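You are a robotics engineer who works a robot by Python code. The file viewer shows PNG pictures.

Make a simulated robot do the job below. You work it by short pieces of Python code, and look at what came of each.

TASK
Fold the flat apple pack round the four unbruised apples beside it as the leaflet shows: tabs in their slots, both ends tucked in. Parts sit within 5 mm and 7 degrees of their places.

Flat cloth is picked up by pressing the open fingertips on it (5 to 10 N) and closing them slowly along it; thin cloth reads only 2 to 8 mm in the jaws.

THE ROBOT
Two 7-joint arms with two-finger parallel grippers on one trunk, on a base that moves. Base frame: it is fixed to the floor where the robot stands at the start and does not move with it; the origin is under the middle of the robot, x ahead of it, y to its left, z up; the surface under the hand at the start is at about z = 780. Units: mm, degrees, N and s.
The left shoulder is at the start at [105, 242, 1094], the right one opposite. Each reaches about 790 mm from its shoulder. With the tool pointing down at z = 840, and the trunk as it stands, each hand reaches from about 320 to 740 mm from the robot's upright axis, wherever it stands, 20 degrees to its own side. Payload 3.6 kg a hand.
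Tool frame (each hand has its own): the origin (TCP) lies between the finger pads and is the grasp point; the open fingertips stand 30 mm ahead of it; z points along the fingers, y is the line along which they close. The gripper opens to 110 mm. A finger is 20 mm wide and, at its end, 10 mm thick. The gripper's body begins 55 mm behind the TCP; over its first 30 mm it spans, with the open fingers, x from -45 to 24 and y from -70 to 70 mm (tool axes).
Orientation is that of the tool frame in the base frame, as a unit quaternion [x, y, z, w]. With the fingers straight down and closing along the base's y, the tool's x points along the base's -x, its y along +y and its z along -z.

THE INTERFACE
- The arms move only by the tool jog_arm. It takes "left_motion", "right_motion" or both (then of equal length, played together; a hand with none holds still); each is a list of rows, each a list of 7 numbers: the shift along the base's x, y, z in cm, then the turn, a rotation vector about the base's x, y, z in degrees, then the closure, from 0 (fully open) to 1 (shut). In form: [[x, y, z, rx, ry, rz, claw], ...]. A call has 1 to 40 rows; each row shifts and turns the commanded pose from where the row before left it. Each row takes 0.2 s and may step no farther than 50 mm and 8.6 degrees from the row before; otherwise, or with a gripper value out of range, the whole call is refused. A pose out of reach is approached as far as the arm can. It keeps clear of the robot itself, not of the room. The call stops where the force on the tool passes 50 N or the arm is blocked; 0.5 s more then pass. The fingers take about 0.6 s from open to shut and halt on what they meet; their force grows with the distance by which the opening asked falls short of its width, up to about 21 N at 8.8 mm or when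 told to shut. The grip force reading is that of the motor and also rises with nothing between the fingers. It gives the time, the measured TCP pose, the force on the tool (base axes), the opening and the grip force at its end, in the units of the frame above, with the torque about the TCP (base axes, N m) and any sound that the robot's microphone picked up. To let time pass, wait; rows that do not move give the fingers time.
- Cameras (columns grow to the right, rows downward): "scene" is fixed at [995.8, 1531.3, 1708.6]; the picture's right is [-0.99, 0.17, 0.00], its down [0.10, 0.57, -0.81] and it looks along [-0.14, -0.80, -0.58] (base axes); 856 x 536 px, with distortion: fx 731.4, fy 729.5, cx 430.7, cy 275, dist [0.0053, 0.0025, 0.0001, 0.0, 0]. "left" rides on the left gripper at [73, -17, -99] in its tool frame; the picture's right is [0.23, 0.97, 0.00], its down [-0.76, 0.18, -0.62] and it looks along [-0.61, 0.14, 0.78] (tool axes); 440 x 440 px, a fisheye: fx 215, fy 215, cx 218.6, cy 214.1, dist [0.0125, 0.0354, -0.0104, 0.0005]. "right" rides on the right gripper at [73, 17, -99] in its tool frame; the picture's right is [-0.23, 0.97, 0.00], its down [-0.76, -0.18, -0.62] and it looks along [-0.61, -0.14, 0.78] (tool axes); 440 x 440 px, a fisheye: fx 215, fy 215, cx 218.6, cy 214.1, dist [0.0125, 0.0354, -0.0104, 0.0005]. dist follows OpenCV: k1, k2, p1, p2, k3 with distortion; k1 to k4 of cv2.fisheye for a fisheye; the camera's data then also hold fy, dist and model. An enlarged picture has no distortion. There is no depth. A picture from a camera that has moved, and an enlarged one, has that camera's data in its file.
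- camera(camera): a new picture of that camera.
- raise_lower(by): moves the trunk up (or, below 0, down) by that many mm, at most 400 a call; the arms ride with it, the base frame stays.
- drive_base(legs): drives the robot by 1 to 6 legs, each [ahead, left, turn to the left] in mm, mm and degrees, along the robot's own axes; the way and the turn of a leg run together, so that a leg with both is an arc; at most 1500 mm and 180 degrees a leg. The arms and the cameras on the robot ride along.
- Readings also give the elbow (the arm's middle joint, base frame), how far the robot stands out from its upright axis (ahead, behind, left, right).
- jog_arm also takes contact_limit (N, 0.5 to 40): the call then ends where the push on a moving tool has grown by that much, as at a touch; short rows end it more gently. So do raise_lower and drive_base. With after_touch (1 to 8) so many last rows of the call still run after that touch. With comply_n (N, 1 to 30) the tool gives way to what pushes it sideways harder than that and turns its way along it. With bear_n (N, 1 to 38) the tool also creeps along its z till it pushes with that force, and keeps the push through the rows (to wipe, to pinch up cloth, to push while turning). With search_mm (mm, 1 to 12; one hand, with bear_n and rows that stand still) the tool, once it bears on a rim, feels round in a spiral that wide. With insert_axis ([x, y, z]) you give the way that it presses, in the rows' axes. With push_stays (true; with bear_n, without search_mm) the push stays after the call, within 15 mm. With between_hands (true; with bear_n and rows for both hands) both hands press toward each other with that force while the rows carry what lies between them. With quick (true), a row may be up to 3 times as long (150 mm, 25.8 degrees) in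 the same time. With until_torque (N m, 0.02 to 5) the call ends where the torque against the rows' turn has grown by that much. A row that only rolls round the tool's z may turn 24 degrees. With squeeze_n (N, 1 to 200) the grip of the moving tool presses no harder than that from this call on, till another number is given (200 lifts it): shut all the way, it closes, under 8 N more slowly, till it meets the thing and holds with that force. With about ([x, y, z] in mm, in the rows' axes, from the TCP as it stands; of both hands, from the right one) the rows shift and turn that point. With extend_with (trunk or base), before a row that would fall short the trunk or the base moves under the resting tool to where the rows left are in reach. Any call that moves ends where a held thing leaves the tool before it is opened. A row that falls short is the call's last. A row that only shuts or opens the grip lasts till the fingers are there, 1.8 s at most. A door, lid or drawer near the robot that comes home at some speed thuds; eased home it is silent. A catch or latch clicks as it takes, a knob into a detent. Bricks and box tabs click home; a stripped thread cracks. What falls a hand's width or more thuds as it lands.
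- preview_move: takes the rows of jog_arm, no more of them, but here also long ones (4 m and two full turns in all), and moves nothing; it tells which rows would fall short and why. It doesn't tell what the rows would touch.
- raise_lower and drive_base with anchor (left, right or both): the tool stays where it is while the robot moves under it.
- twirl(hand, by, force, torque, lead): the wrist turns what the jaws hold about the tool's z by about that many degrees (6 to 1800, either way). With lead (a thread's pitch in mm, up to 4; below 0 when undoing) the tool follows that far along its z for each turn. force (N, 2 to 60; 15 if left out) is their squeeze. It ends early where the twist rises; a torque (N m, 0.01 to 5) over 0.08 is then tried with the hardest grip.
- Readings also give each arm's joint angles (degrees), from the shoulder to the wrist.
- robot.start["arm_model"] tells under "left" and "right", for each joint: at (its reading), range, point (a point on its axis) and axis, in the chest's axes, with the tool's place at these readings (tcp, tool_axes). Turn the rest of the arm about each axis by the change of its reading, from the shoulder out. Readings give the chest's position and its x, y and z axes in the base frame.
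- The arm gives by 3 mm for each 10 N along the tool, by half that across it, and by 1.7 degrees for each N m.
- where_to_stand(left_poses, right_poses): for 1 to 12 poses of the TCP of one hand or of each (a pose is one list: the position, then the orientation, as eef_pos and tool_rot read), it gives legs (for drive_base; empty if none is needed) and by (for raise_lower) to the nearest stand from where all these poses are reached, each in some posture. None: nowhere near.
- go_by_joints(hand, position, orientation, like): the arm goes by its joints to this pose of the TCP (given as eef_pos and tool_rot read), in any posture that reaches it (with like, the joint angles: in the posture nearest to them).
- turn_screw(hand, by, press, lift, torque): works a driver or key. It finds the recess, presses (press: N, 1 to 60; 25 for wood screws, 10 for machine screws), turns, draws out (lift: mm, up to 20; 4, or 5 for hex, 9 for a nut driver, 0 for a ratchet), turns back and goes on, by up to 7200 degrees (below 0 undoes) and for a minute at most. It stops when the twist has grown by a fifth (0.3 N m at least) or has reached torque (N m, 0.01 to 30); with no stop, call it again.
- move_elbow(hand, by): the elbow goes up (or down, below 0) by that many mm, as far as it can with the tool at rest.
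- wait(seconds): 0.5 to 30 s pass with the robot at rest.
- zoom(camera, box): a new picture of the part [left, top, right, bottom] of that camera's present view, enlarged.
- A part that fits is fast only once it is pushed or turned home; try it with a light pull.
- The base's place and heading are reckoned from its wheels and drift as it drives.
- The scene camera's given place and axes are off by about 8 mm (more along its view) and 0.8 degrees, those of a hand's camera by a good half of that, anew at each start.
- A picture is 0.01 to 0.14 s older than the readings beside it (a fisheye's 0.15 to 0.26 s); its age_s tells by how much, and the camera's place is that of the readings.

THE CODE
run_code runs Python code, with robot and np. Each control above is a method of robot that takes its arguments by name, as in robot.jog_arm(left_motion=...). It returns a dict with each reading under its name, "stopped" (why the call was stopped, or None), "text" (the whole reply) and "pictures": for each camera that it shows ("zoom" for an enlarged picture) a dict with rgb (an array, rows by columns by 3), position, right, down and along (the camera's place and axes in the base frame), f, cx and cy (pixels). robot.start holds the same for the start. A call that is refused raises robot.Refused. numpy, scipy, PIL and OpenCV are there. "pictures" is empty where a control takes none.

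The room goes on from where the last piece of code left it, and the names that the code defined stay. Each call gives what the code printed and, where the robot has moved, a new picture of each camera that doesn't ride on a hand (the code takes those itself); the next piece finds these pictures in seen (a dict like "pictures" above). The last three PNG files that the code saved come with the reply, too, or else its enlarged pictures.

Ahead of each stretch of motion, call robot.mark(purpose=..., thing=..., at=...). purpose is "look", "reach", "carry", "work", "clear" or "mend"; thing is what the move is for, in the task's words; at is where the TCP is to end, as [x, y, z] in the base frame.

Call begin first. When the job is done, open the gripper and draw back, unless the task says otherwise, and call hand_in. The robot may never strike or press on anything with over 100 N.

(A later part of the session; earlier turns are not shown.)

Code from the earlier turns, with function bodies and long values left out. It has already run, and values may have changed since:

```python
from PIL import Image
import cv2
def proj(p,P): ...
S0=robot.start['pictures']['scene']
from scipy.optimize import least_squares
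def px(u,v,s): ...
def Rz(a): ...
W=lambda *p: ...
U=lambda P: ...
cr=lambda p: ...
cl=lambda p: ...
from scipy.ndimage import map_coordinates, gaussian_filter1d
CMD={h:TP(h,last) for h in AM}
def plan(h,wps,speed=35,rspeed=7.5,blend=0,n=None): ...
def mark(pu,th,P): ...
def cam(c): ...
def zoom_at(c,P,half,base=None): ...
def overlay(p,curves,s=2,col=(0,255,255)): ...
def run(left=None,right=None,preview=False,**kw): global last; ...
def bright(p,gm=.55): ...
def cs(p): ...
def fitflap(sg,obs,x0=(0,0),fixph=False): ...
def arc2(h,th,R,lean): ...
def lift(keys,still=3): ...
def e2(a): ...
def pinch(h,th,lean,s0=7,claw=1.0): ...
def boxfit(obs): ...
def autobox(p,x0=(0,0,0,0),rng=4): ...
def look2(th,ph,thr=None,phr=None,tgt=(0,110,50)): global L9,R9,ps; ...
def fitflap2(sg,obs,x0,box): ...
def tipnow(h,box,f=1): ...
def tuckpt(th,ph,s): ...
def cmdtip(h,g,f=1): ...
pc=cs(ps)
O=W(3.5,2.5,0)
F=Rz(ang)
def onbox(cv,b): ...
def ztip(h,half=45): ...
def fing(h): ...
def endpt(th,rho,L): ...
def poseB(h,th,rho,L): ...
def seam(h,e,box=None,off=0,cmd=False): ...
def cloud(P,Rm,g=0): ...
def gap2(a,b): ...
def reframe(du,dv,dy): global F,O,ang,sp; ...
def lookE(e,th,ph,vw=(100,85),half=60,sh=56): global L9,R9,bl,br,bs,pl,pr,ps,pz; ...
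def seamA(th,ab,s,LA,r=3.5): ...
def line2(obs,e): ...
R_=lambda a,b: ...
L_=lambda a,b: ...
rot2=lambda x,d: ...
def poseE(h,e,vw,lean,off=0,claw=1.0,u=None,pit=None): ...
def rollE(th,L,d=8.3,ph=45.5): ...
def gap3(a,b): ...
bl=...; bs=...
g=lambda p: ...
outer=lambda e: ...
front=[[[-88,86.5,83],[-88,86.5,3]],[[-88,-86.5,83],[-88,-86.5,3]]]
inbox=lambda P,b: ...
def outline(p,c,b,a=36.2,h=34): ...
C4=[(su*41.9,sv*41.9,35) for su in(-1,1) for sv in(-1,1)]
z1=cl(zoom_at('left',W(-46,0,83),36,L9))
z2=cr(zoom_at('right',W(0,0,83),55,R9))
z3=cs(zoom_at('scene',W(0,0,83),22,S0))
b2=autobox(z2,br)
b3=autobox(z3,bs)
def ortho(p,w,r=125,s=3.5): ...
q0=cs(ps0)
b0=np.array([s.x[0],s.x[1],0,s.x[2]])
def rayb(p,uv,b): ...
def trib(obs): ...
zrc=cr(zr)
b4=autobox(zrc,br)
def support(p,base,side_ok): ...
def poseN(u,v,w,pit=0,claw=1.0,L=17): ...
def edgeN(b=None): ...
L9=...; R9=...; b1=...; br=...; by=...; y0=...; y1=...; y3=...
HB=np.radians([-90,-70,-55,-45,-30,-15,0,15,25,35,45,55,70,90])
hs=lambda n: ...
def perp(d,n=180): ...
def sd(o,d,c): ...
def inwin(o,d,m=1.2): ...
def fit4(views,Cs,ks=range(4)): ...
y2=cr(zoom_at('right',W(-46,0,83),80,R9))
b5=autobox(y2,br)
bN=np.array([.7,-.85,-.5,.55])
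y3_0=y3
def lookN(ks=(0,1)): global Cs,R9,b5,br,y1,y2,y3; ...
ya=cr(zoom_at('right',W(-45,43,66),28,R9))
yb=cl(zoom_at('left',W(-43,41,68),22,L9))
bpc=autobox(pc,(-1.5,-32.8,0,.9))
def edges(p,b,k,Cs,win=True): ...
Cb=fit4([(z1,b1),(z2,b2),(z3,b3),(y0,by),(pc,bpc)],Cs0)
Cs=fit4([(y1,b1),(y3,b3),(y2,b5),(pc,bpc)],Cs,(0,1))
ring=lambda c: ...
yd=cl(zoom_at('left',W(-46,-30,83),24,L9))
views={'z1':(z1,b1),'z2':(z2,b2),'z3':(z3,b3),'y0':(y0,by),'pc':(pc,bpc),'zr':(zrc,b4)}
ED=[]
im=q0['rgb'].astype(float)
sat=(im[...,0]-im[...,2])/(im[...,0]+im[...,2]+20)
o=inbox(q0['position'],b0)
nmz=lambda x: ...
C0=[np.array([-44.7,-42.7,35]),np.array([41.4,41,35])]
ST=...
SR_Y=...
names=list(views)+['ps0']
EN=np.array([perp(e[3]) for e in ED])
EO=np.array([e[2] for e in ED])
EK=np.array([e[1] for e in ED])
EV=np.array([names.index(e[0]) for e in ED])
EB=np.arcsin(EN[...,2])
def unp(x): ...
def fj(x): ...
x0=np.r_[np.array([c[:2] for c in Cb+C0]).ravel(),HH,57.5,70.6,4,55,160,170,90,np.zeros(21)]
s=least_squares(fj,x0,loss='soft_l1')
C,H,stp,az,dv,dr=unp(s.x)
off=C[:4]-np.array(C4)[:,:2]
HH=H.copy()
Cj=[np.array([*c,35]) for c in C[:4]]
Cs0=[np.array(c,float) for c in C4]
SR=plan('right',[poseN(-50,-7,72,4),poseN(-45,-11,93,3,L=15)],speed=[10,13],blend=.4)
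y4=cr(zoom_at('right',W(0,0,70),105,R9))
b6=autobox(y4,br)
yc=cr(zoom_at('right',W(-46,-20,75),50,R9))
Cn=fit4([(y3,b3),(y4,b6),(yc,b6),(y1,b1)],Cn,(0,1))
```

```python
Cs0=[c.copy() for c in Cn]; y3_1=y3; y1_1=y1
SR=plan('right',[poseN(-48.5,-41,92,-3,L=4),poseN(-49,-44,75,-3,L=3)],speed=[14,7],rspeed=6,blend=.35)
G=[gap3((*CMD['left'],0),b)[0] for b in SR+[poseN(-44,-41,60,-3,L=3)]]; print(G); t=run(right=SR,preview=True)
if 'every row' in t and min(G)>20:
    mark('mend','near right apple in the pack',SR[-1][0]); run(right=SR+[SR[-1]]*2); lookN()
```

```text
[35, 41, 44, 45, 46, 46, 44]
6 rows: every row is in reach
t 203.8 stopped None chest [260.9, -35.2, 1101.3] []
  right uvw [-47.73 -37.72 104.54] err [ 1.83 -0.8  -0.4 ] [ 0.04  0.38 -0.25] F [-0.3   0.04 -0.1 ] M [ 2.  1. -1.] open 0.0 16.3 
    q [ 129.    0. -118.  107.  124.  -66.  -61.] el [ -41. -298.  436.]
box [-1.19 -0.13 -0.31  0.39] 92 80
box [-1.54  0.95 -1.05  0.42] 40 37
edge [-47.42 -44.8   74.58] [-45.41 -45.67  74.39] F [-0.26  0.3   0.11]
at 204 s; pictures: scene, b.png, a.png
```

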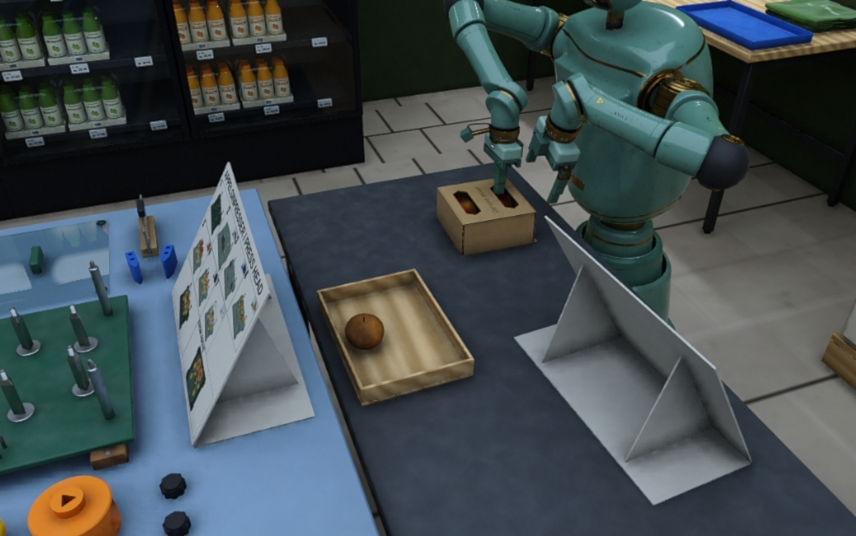

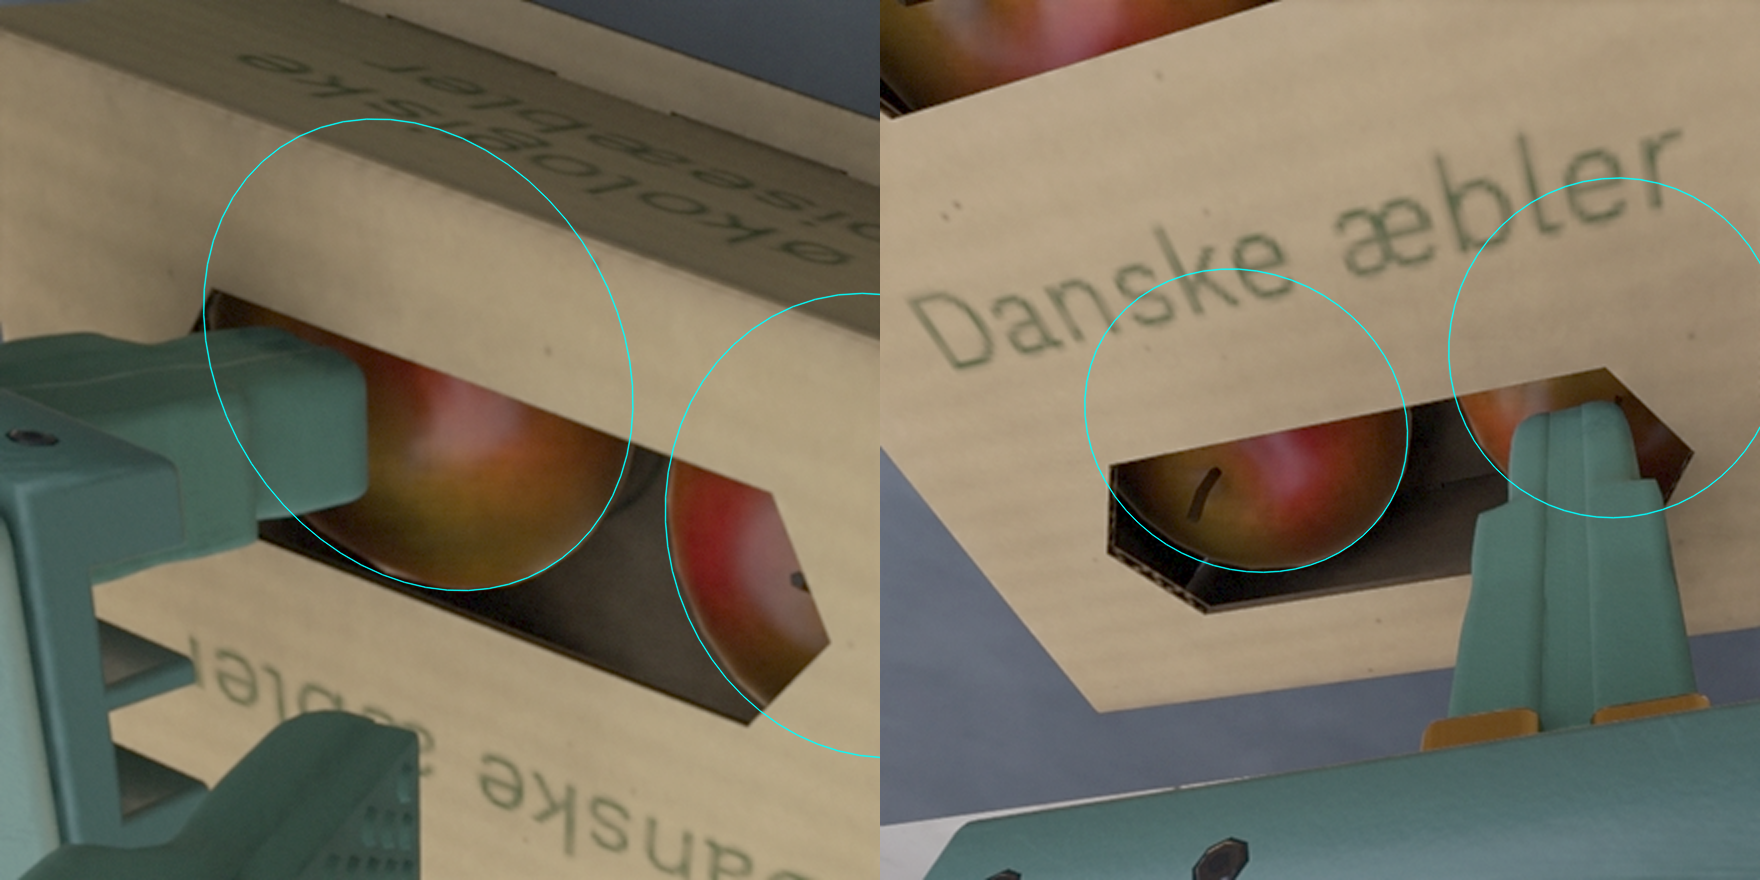

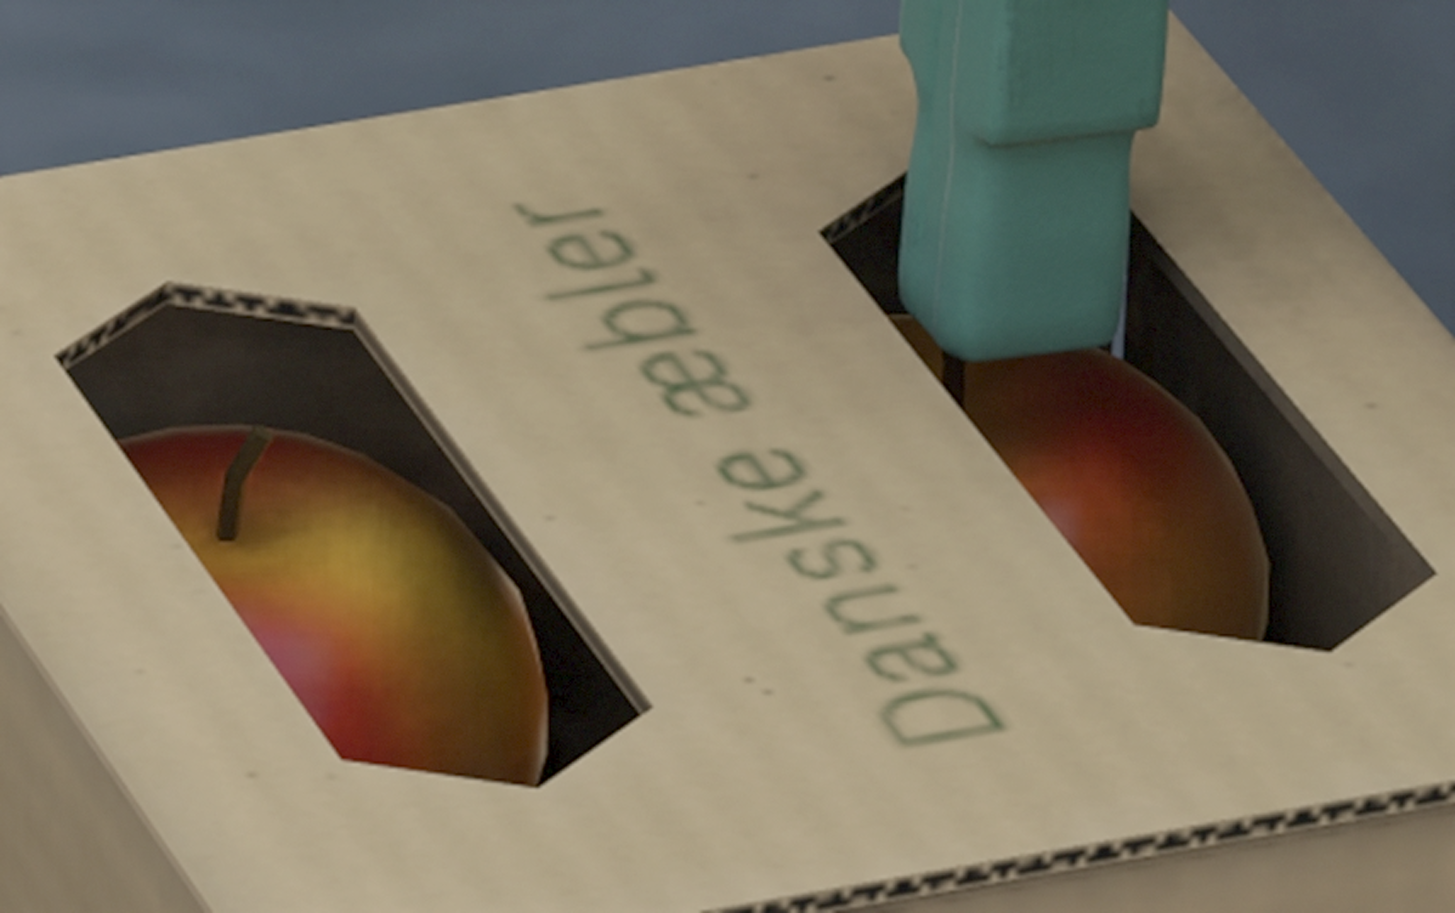

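```python
SR=[poseN(-49-min(1.3,.45*(i+1)),-44,75-1.3*(i+1),-3,L=3) for i in range(12)]
mark('mend','near right apple in the pack',poseN(-50.3,-44,62,-3,L=3)[0]); run(right=SR,contact_limit=2.5)
lookN(); print('cmd edge',inbox(CMD['right'][0]+CMD['right'][1]@[0,10,30],bN))
```

```text
t 206.7 stopped stopped in row 12 (right hand): the force on the tool changed by as much as was asked; the commanded pose now lies on the row's line, as far along as the tool got chest [260.9, -35.3, 1101.3] []
  right uvw [-49.95 -36.22  91.34] err [0.9  0.71 0.  ] [ 0.04  0.38 -0.25] F [-1.26  0.36  2.4 ] M [ 1.  5. -1.] open 0.0 16.8 
    q [ 127.   -1. -118.  107.  121.  -65.  -60.] el [ -39. -293.  431.]
box [-0.99 -1.11 -0.68  0.34] 83 75
box [-1.03 -1.29 -0.65  0.05] 34 34
edge [-49.64 -43.28  61.38] [-47.79 -43.21  61.56] F [-1.26  0.36  2.4 ]
cmd edge [-50.3 -44.   61.4]
at 207 s; pictures: scene, b.png, a.png
```

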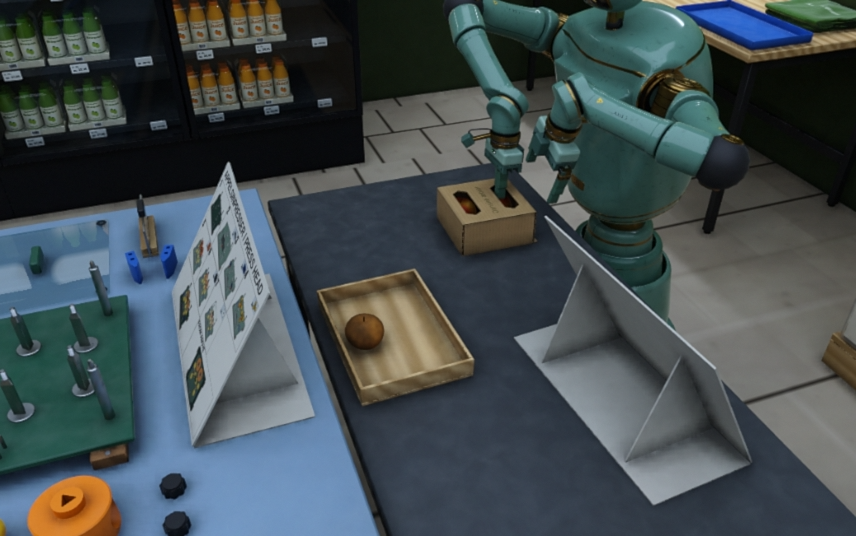

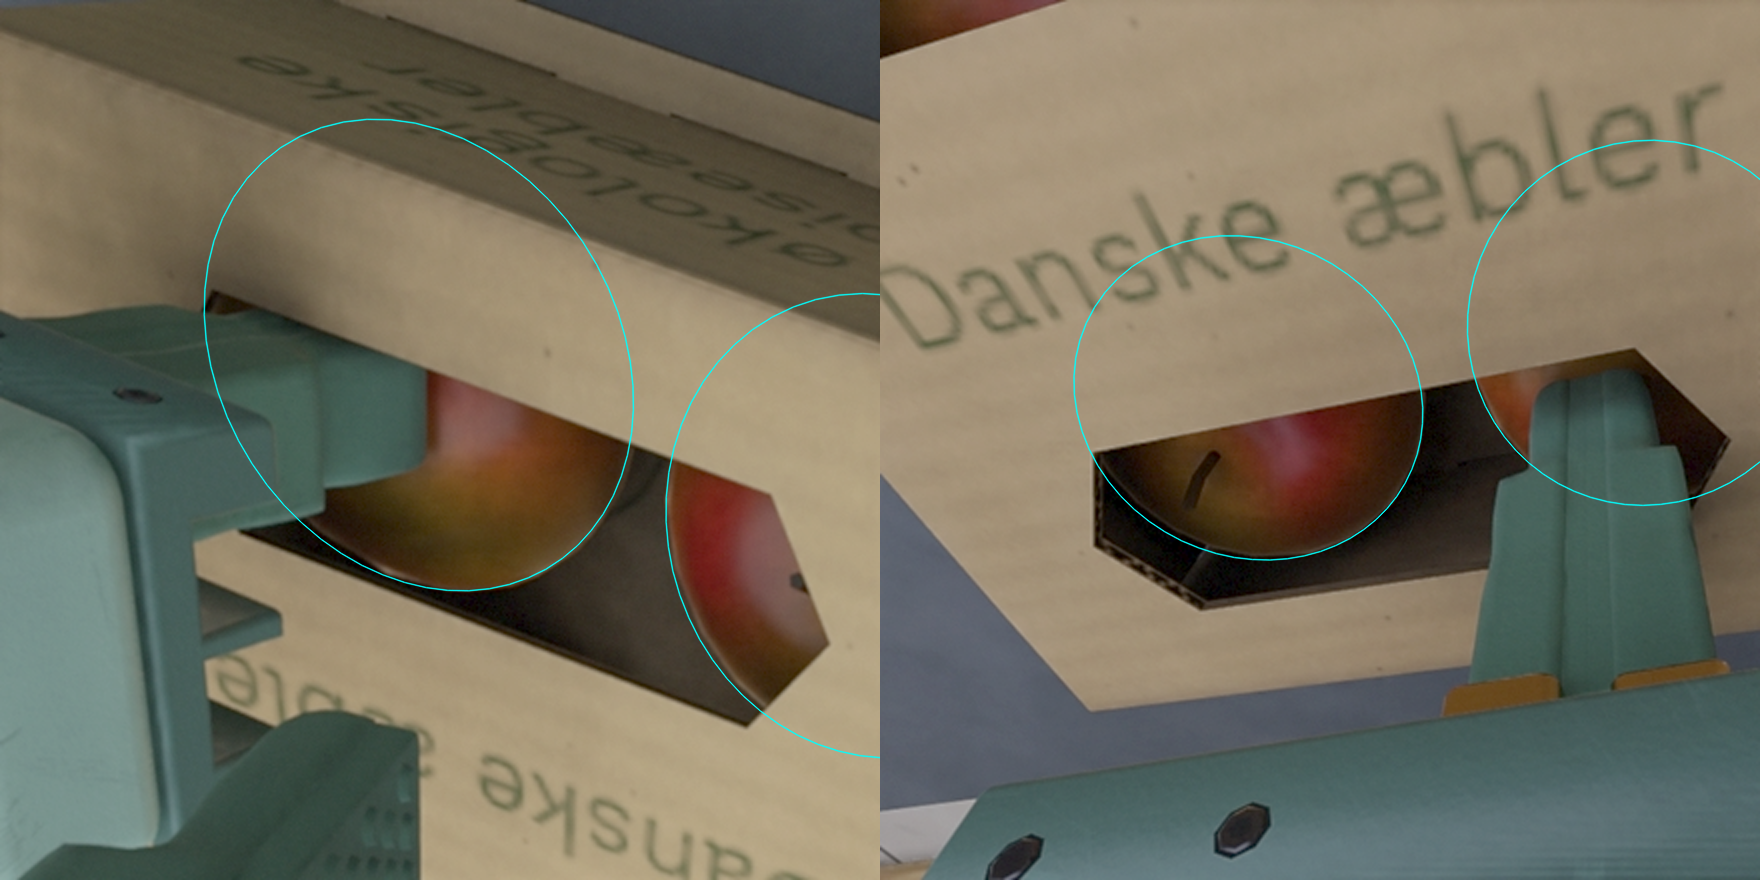

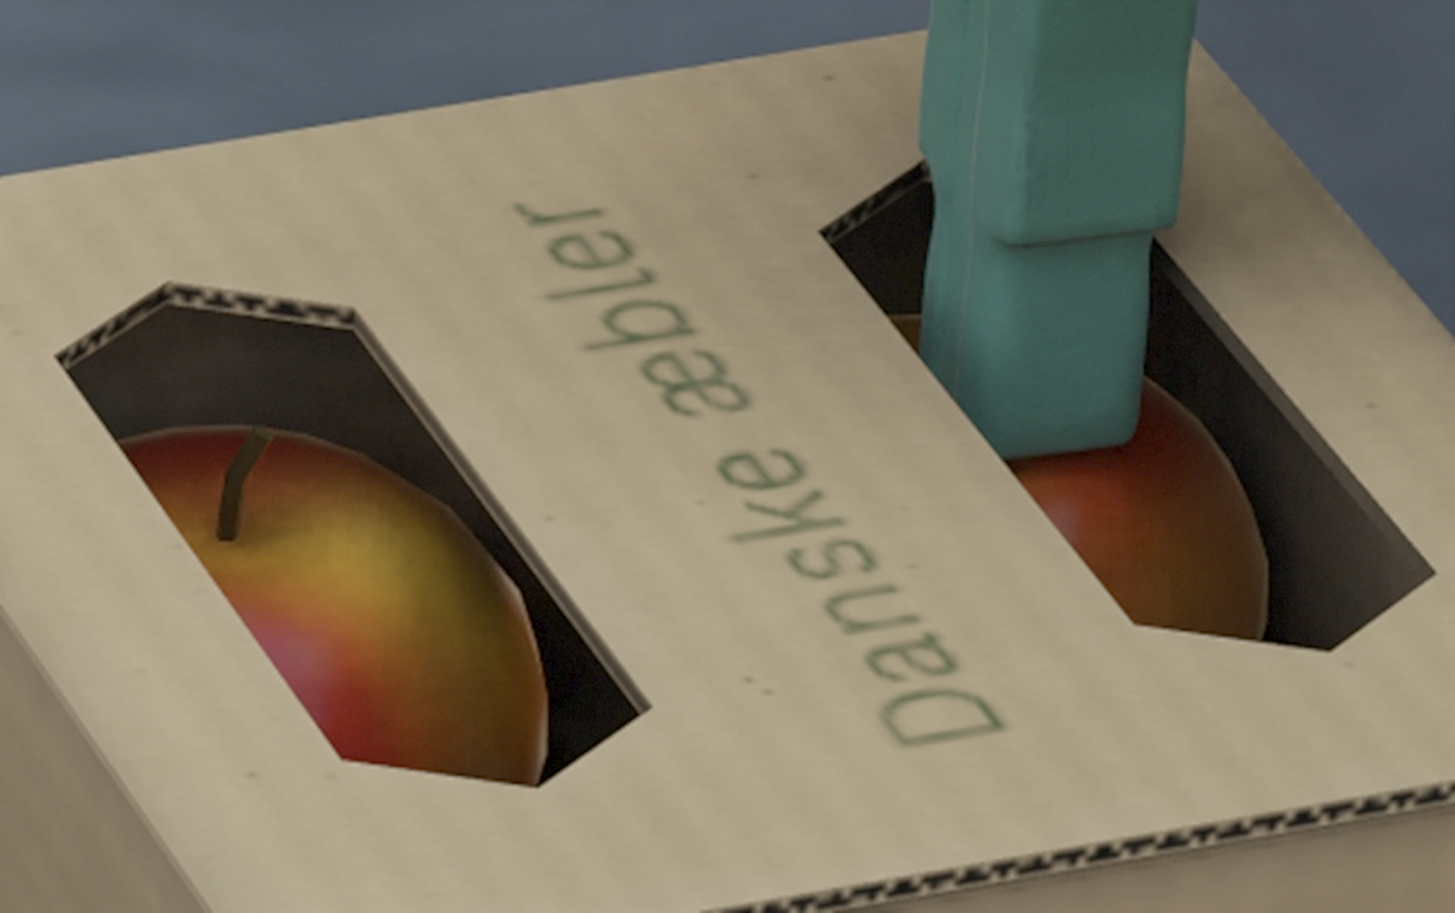

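```python
f=np.cumsum([.5,1,1,1,.5]); f/=f[-1]
SR=[poseN(-50.3+4.6*a,-44+2.6*a,60.9,-3,L=3) for a in f]
mark('mend','near right apple in the pack',SR[-1][0]); run(right=SR+[SR[-1]]*2,contact_limit=8)
lookN(); Cm=fit4([(y3,b3),(y1,b1)],[Cn[0]+[2,1,0]]+Cn[1:],(0,))
```

```text
t 208.2 stopped None chest [261.0, -35.7, 1100.6] []
  right uvw [-46.68 -33.52  93.84] err [-0.4   0.77  3.  ] [ 0.04  0.5  -0.13] F [-2.24  0.59  4.3 ] M [ 0. 11.  4.] open 0.0 15.8 
    q [ 127.   -1. -118.  106.  122.  -65.  -61.] el [ -38. -297.  428.]
box [-0.94 -0.93 -0.1   0.46] 89 76
box [-1.41  0.12 -0.9   0.37] 32 29
edge [-46.38 -40.61  63.88] [-44.67 -40.62  63.48] F [-2.14  0.95  4.71]
near right offset [-1.83 -1.87] 2.6 dr 0.37 [12, 14] rms 0.5
at 208 s; pictures: scene, b.png, a.png
```

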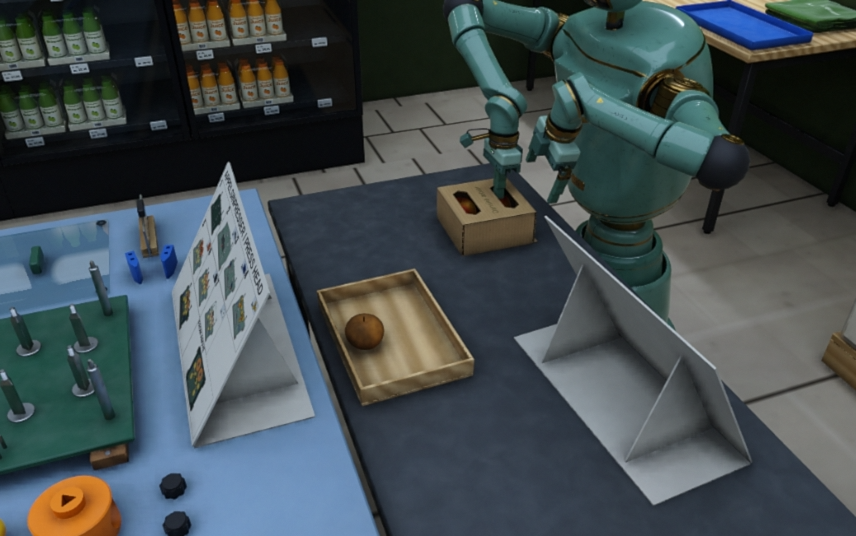

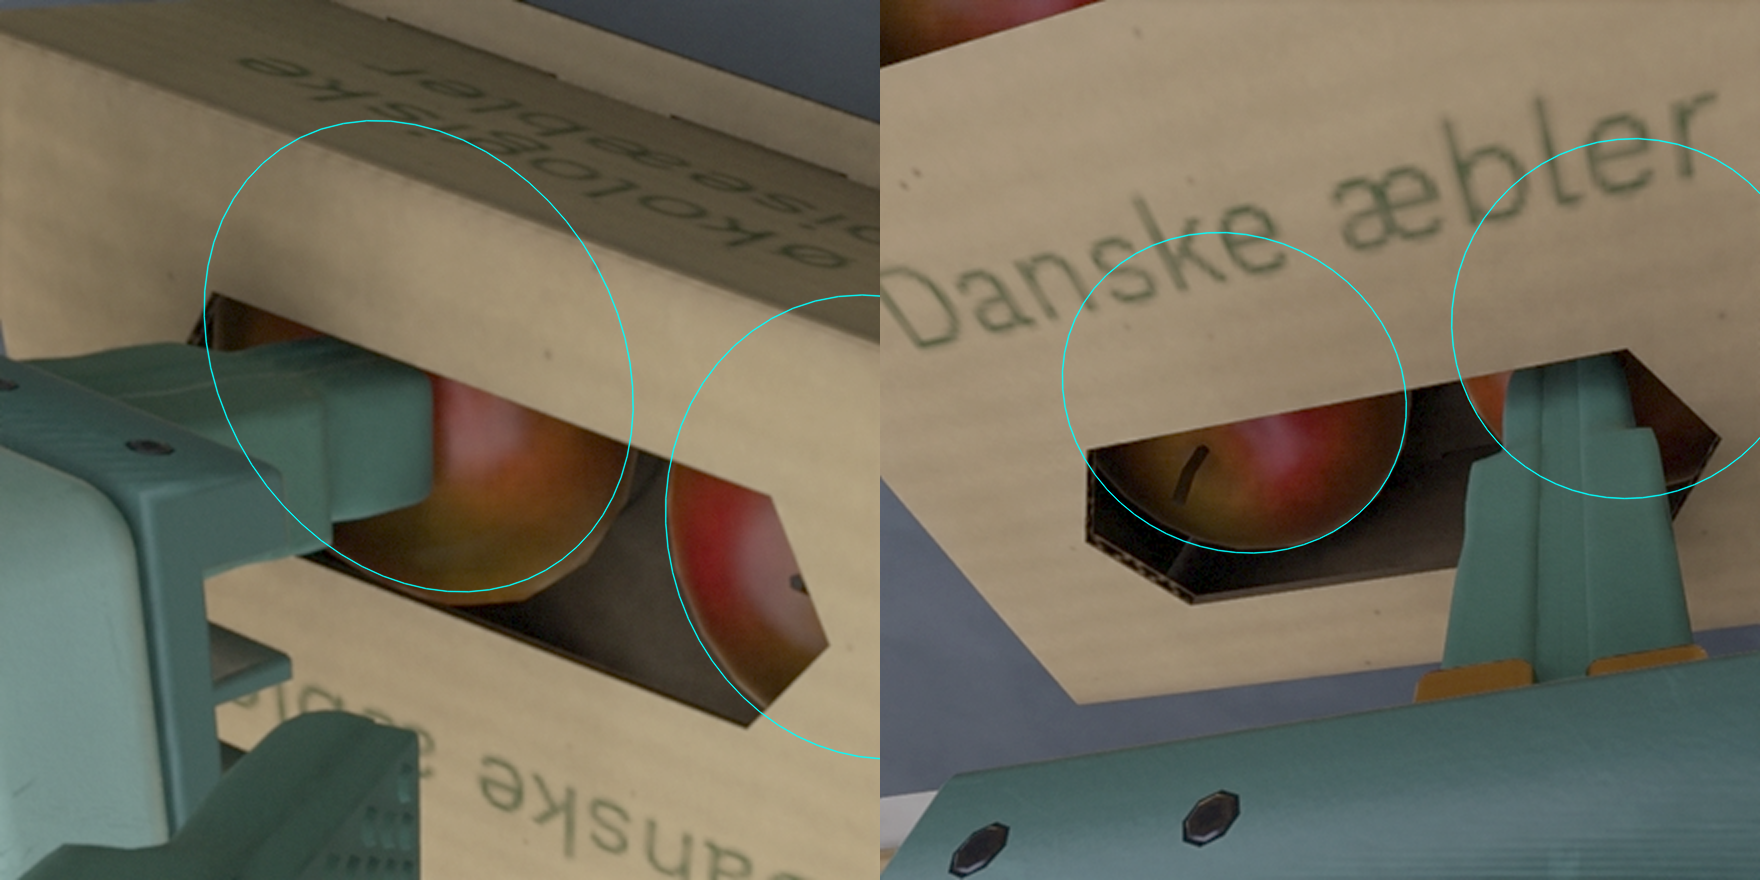

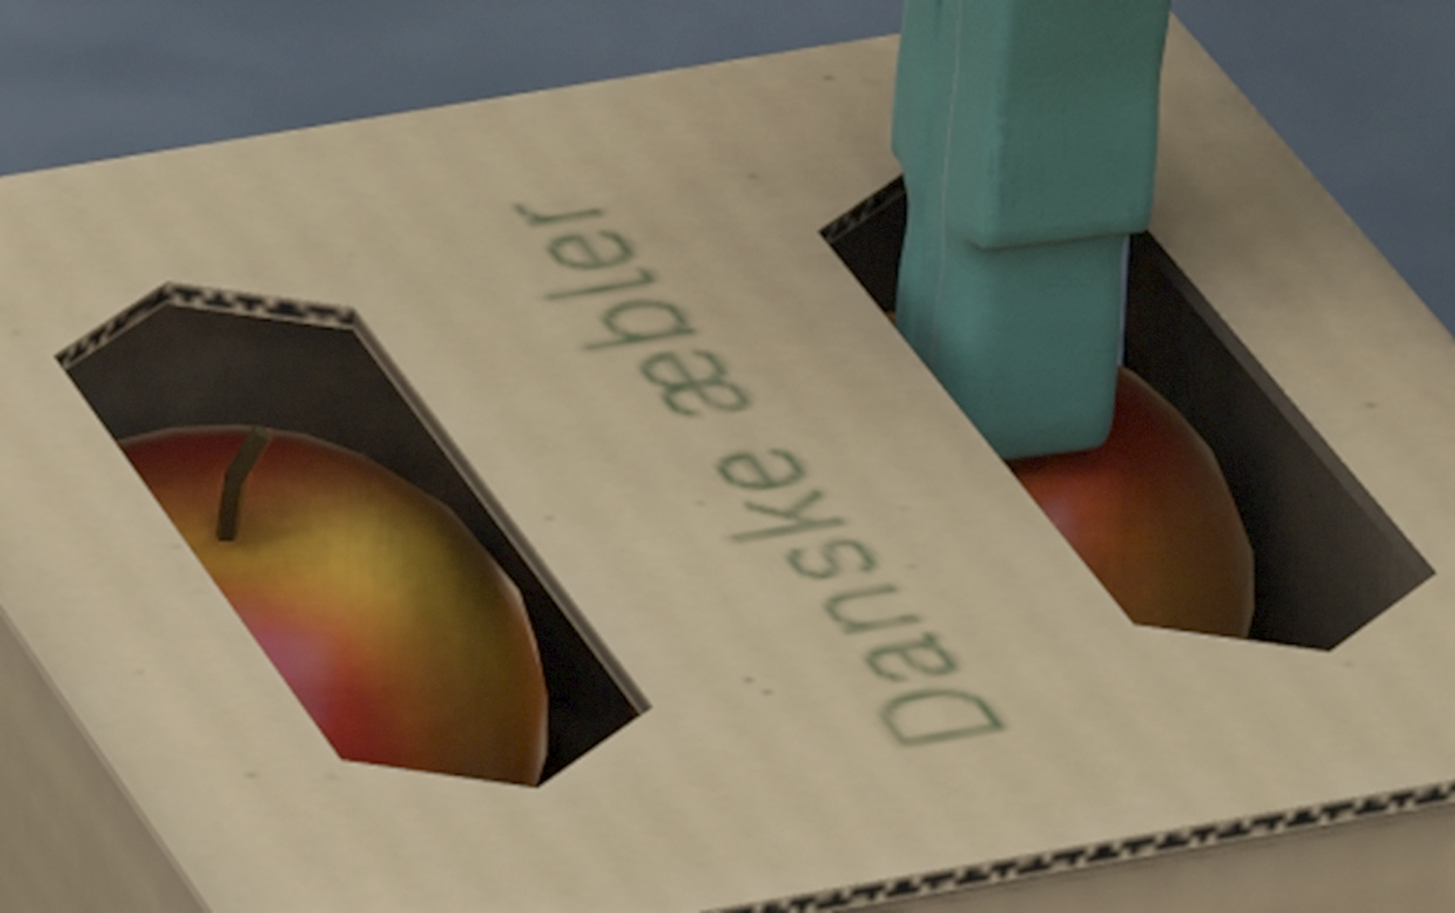

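```python
SR=[poseN(-46.7,-41,61.4,-3,L=3),poseN(-47.8,-40.5,62.4,-3,L=3),poseN(-48,-40.3,65,-3,L=3),poseN(-48,-40,72,-3,L=3),poseN(-48,-40,84,-3,L=3),poseN(-48,-42,98,-2,L=4),poseN(-49,-46,106,-1,L=6)]
mark('clear','apple pack',SR[-1][0]); run(right=SR+[SR[-1]]*2)
lookN(); b1=autobox(y1,b1); b3=autobox(y3,b3)
y4=cr(zoom_at('right',W(0,0,70),100,R9)); b6=autobox(y4,br); yc=cr(zoom_at('right',W(-46,0,75),60,R9))
Cm=fit4([(y3,b3),(y4,b6),(yc,b6),(y1,b1)],[Cn[0]+[.7,1.5,0]]+Cn[1:])
```

```text
t 210.3 stopped None chest [261.4, -35.7, 1100.5] []
  right uvw [-46.03 -40.26 135.64] err [ 2.43  0.26 -0.74] [ 0.03  0.02 -0.23] F [-0.03 -0.2  -0.2 ] M [-2.  2.  0.] open 0.0 17.1 
    q [ 130.    5. -114.  108.  127.  -68.  -63.] el [ -40. -323.  446.]
box [-0.45 -0.56 -0.59  0.51] 99 80
box [-0.85  0.02 -1.11  0.39] 55 51
edge [-46.61 -45.75 105.26] [-45.44 -46.08 105.35] F [-0.29 -0.14  0.29]
box [ 2.83 -2.24 -0.89  0.47] 43 43
box [-0.37 -1.    0.79  0.77] 88 82
box [-0.81 -0.42 -0.62  0.54] 76 65
near right offset [-3.19 -2.33] 3.9 dr -0.12 [19, 10, 10, 16] rms 0.58
near left offset [-3.25  2.51] 4.1 dr -0.4 [0, 22, 21, 10] rms 0.28
far right offset [ 0.93 -2.97] 3.1 dr -0.0 [14, 13, 0, 0] rms 0.21
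far left offset [ 0.68 -2.67] 2.8 dr -0.07 [0, 23, 0, 0] rms 0.2
at 210 s; pictures: scene, b.png, a.png
```

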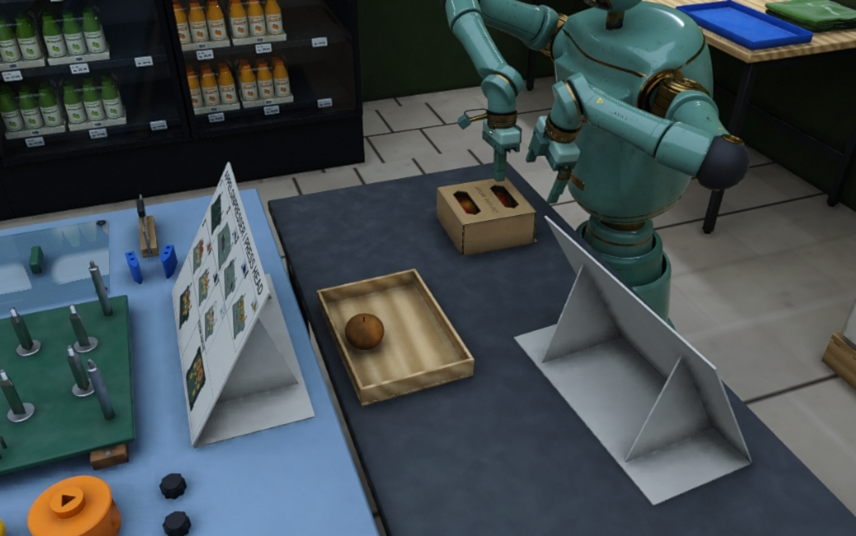

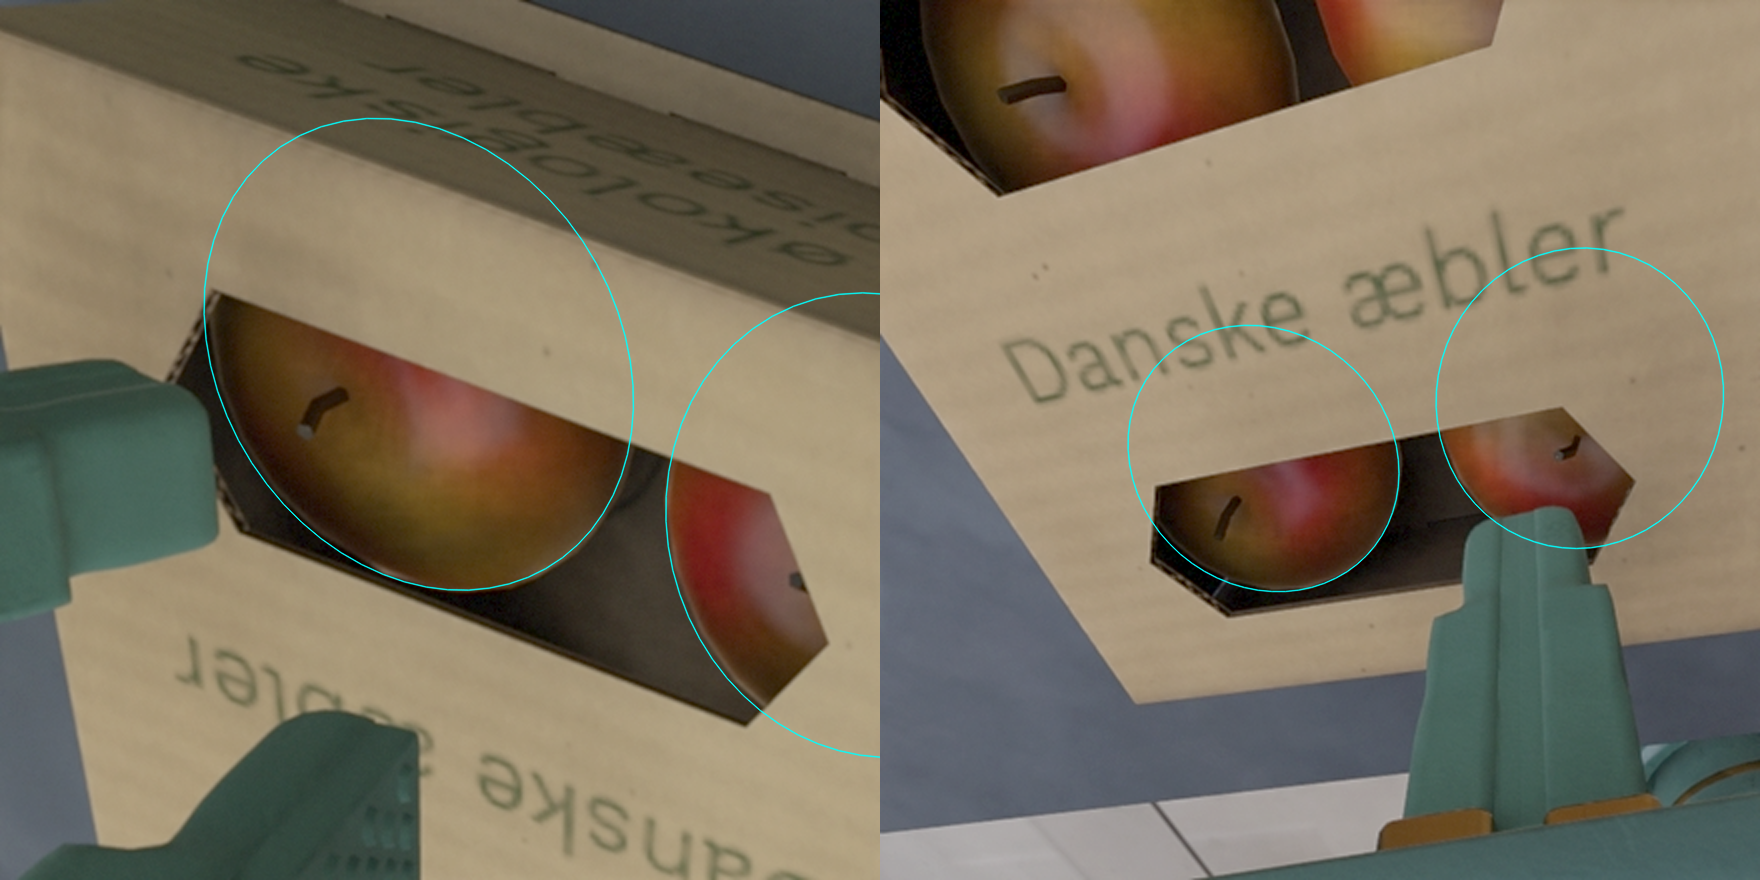

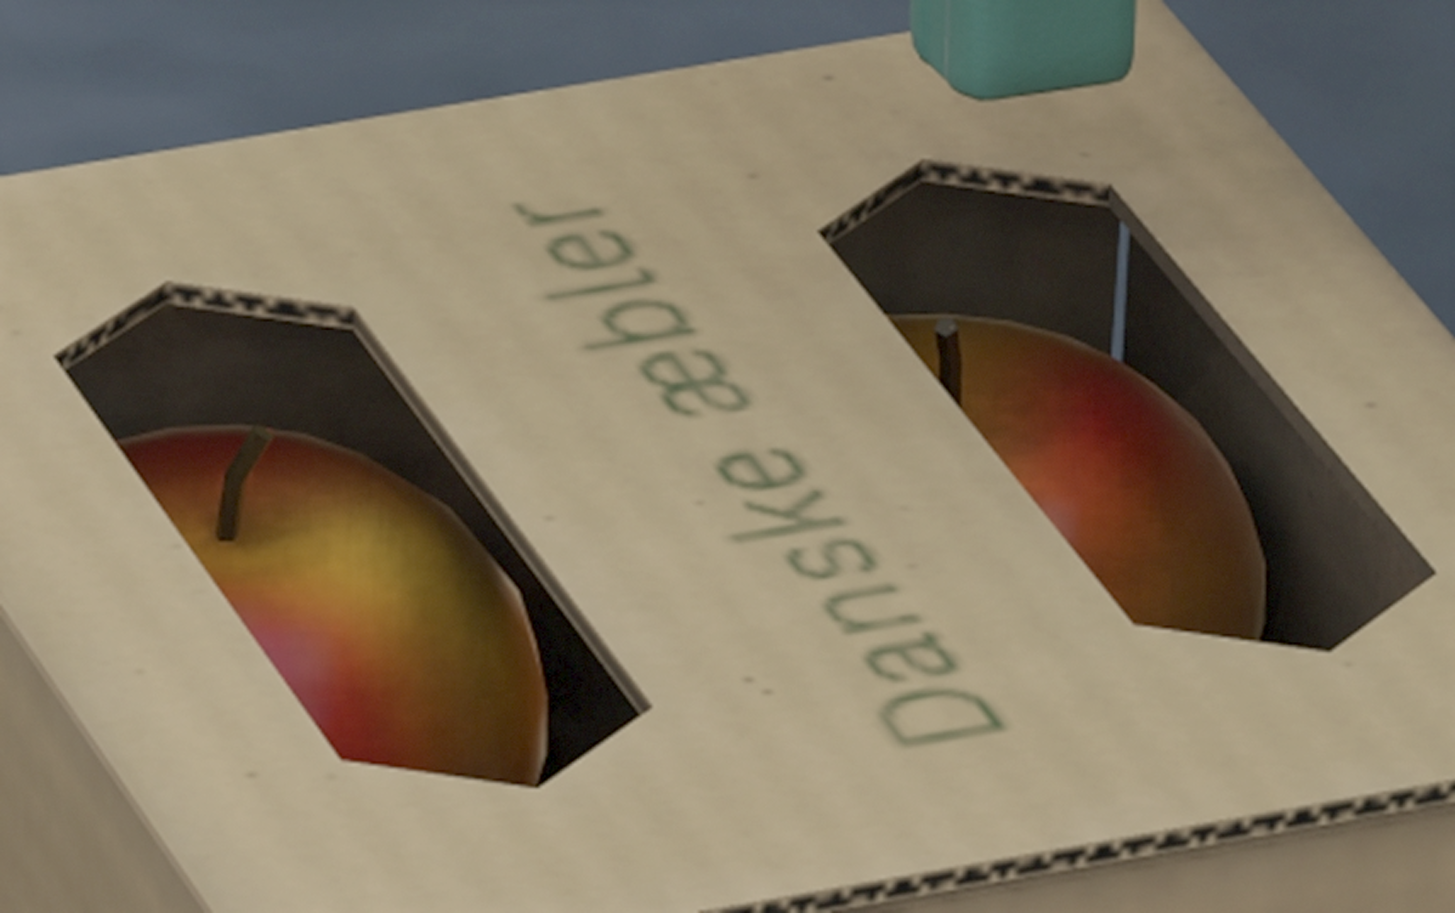

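```python
PIT={'left':0,'right':0}
SR=plan('right',[poseN(-55,-70,140,0,.7,10),poseE('right',-1,(125,185),18,claw=0,u=-70)],speed=[24,28],blend=.6)
G=[gap3((*CMD['left'],0),b) for b in SR]; print(G); t=run(right=SR,preview=True)
if 'every row' in t and min(g[0] for g in G)>20:
    mark('clear','apple pack',SR[-1][0]); run(right=SR+[SR[-1]]*2)
L9=cam('left'); R9=cam('right'); pl=cl(zoom_at('left',W(-30,0,45),80,L9)); pr=cr(zoom_at('right',W(0,-20,60),78,R9)); ps=zoom_at('scene',W(0,0,45),48,S0)
bl=autobox(pl,bl); br=autobox(pr,(-2,-.3,-1.5,.5)); bs=autobox(cs(ps),bs)
z1=cl(zoom_at('left',W(-46,0,83),36,L9)); z2=cr(zoom_at('right',W(0,0,83),55,R9)); z3=cs(zoom_at('scene',W(0,0,83),22,S0))
Cf=fit4([(z1,autobox(z1,bl)),(z2,autobox(z2,br)),(z3,autobox(z3,b3)),(y4,b6)],Cm)
Image.fromarray(np.hstack([overlay(bright(pl,.65),onbox(outer(1)+front,bl),2),overlay(bright(pr,.65),onbox(outer(-1),br),2)])).save('b.png')
Image.fromarray(overlay(bright(cs(ps),.8),onbox(outer(1),bs),1.7)).save('a.png')
```

```text
[(59, 107, 30), (78, 107, 46), (100, 107, 61), (112, 107, 79), (120, 107, 97), (124, 107, 107)]
6 rows: every row is in reach
t 212.0 stopped None chest [261.3, -35.5, 1100.8] []
  right uvw [ -68.92 -134.41  214.04] err [ 1.08 -1.44  0.81] [-0.    0.28 -0.31] F [-0.36 -0.46  0.  ] M [1. 1. 0.] open 110.0 0.0 
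    q [ 138.   33. -108.  129.  130.  -65.  -69.] el [ -83. -474.  466.]
box [ 2.72 -1.49 -1.28  0.48] 94 88
box [-1.19 -0.18 -2.1   0.62] 115 92
box [-0.92 -2.56 -0.18  0.6 ] 116 98
box [ 2.99 -1.53 -1.35  0.44] 34 34
box [-1.29 -0.69 -1.25  0.65] 77 72
box [-0.33 -0.84  0.89  0.76] 87 81
near right offset [-3.24 -2.23] 3.9 dr -0.11 [19, 7, 19, 10] rms 0.36
near left offset [-3.28  2.6 ] 4.2 dr -0.41 [13, 18, 0, 22] rms 0.25
far right offset [ 1.05 -2.98] 3.2 dr 0.03 [0, 6, 14, 13] rms 0.21
far left offset [ 0.57 -2.58] 2.6 dr 0.05 [0, 19, 0, 23] rms 0.24
at 212 s; pictures: scene, b.png, a.png
```

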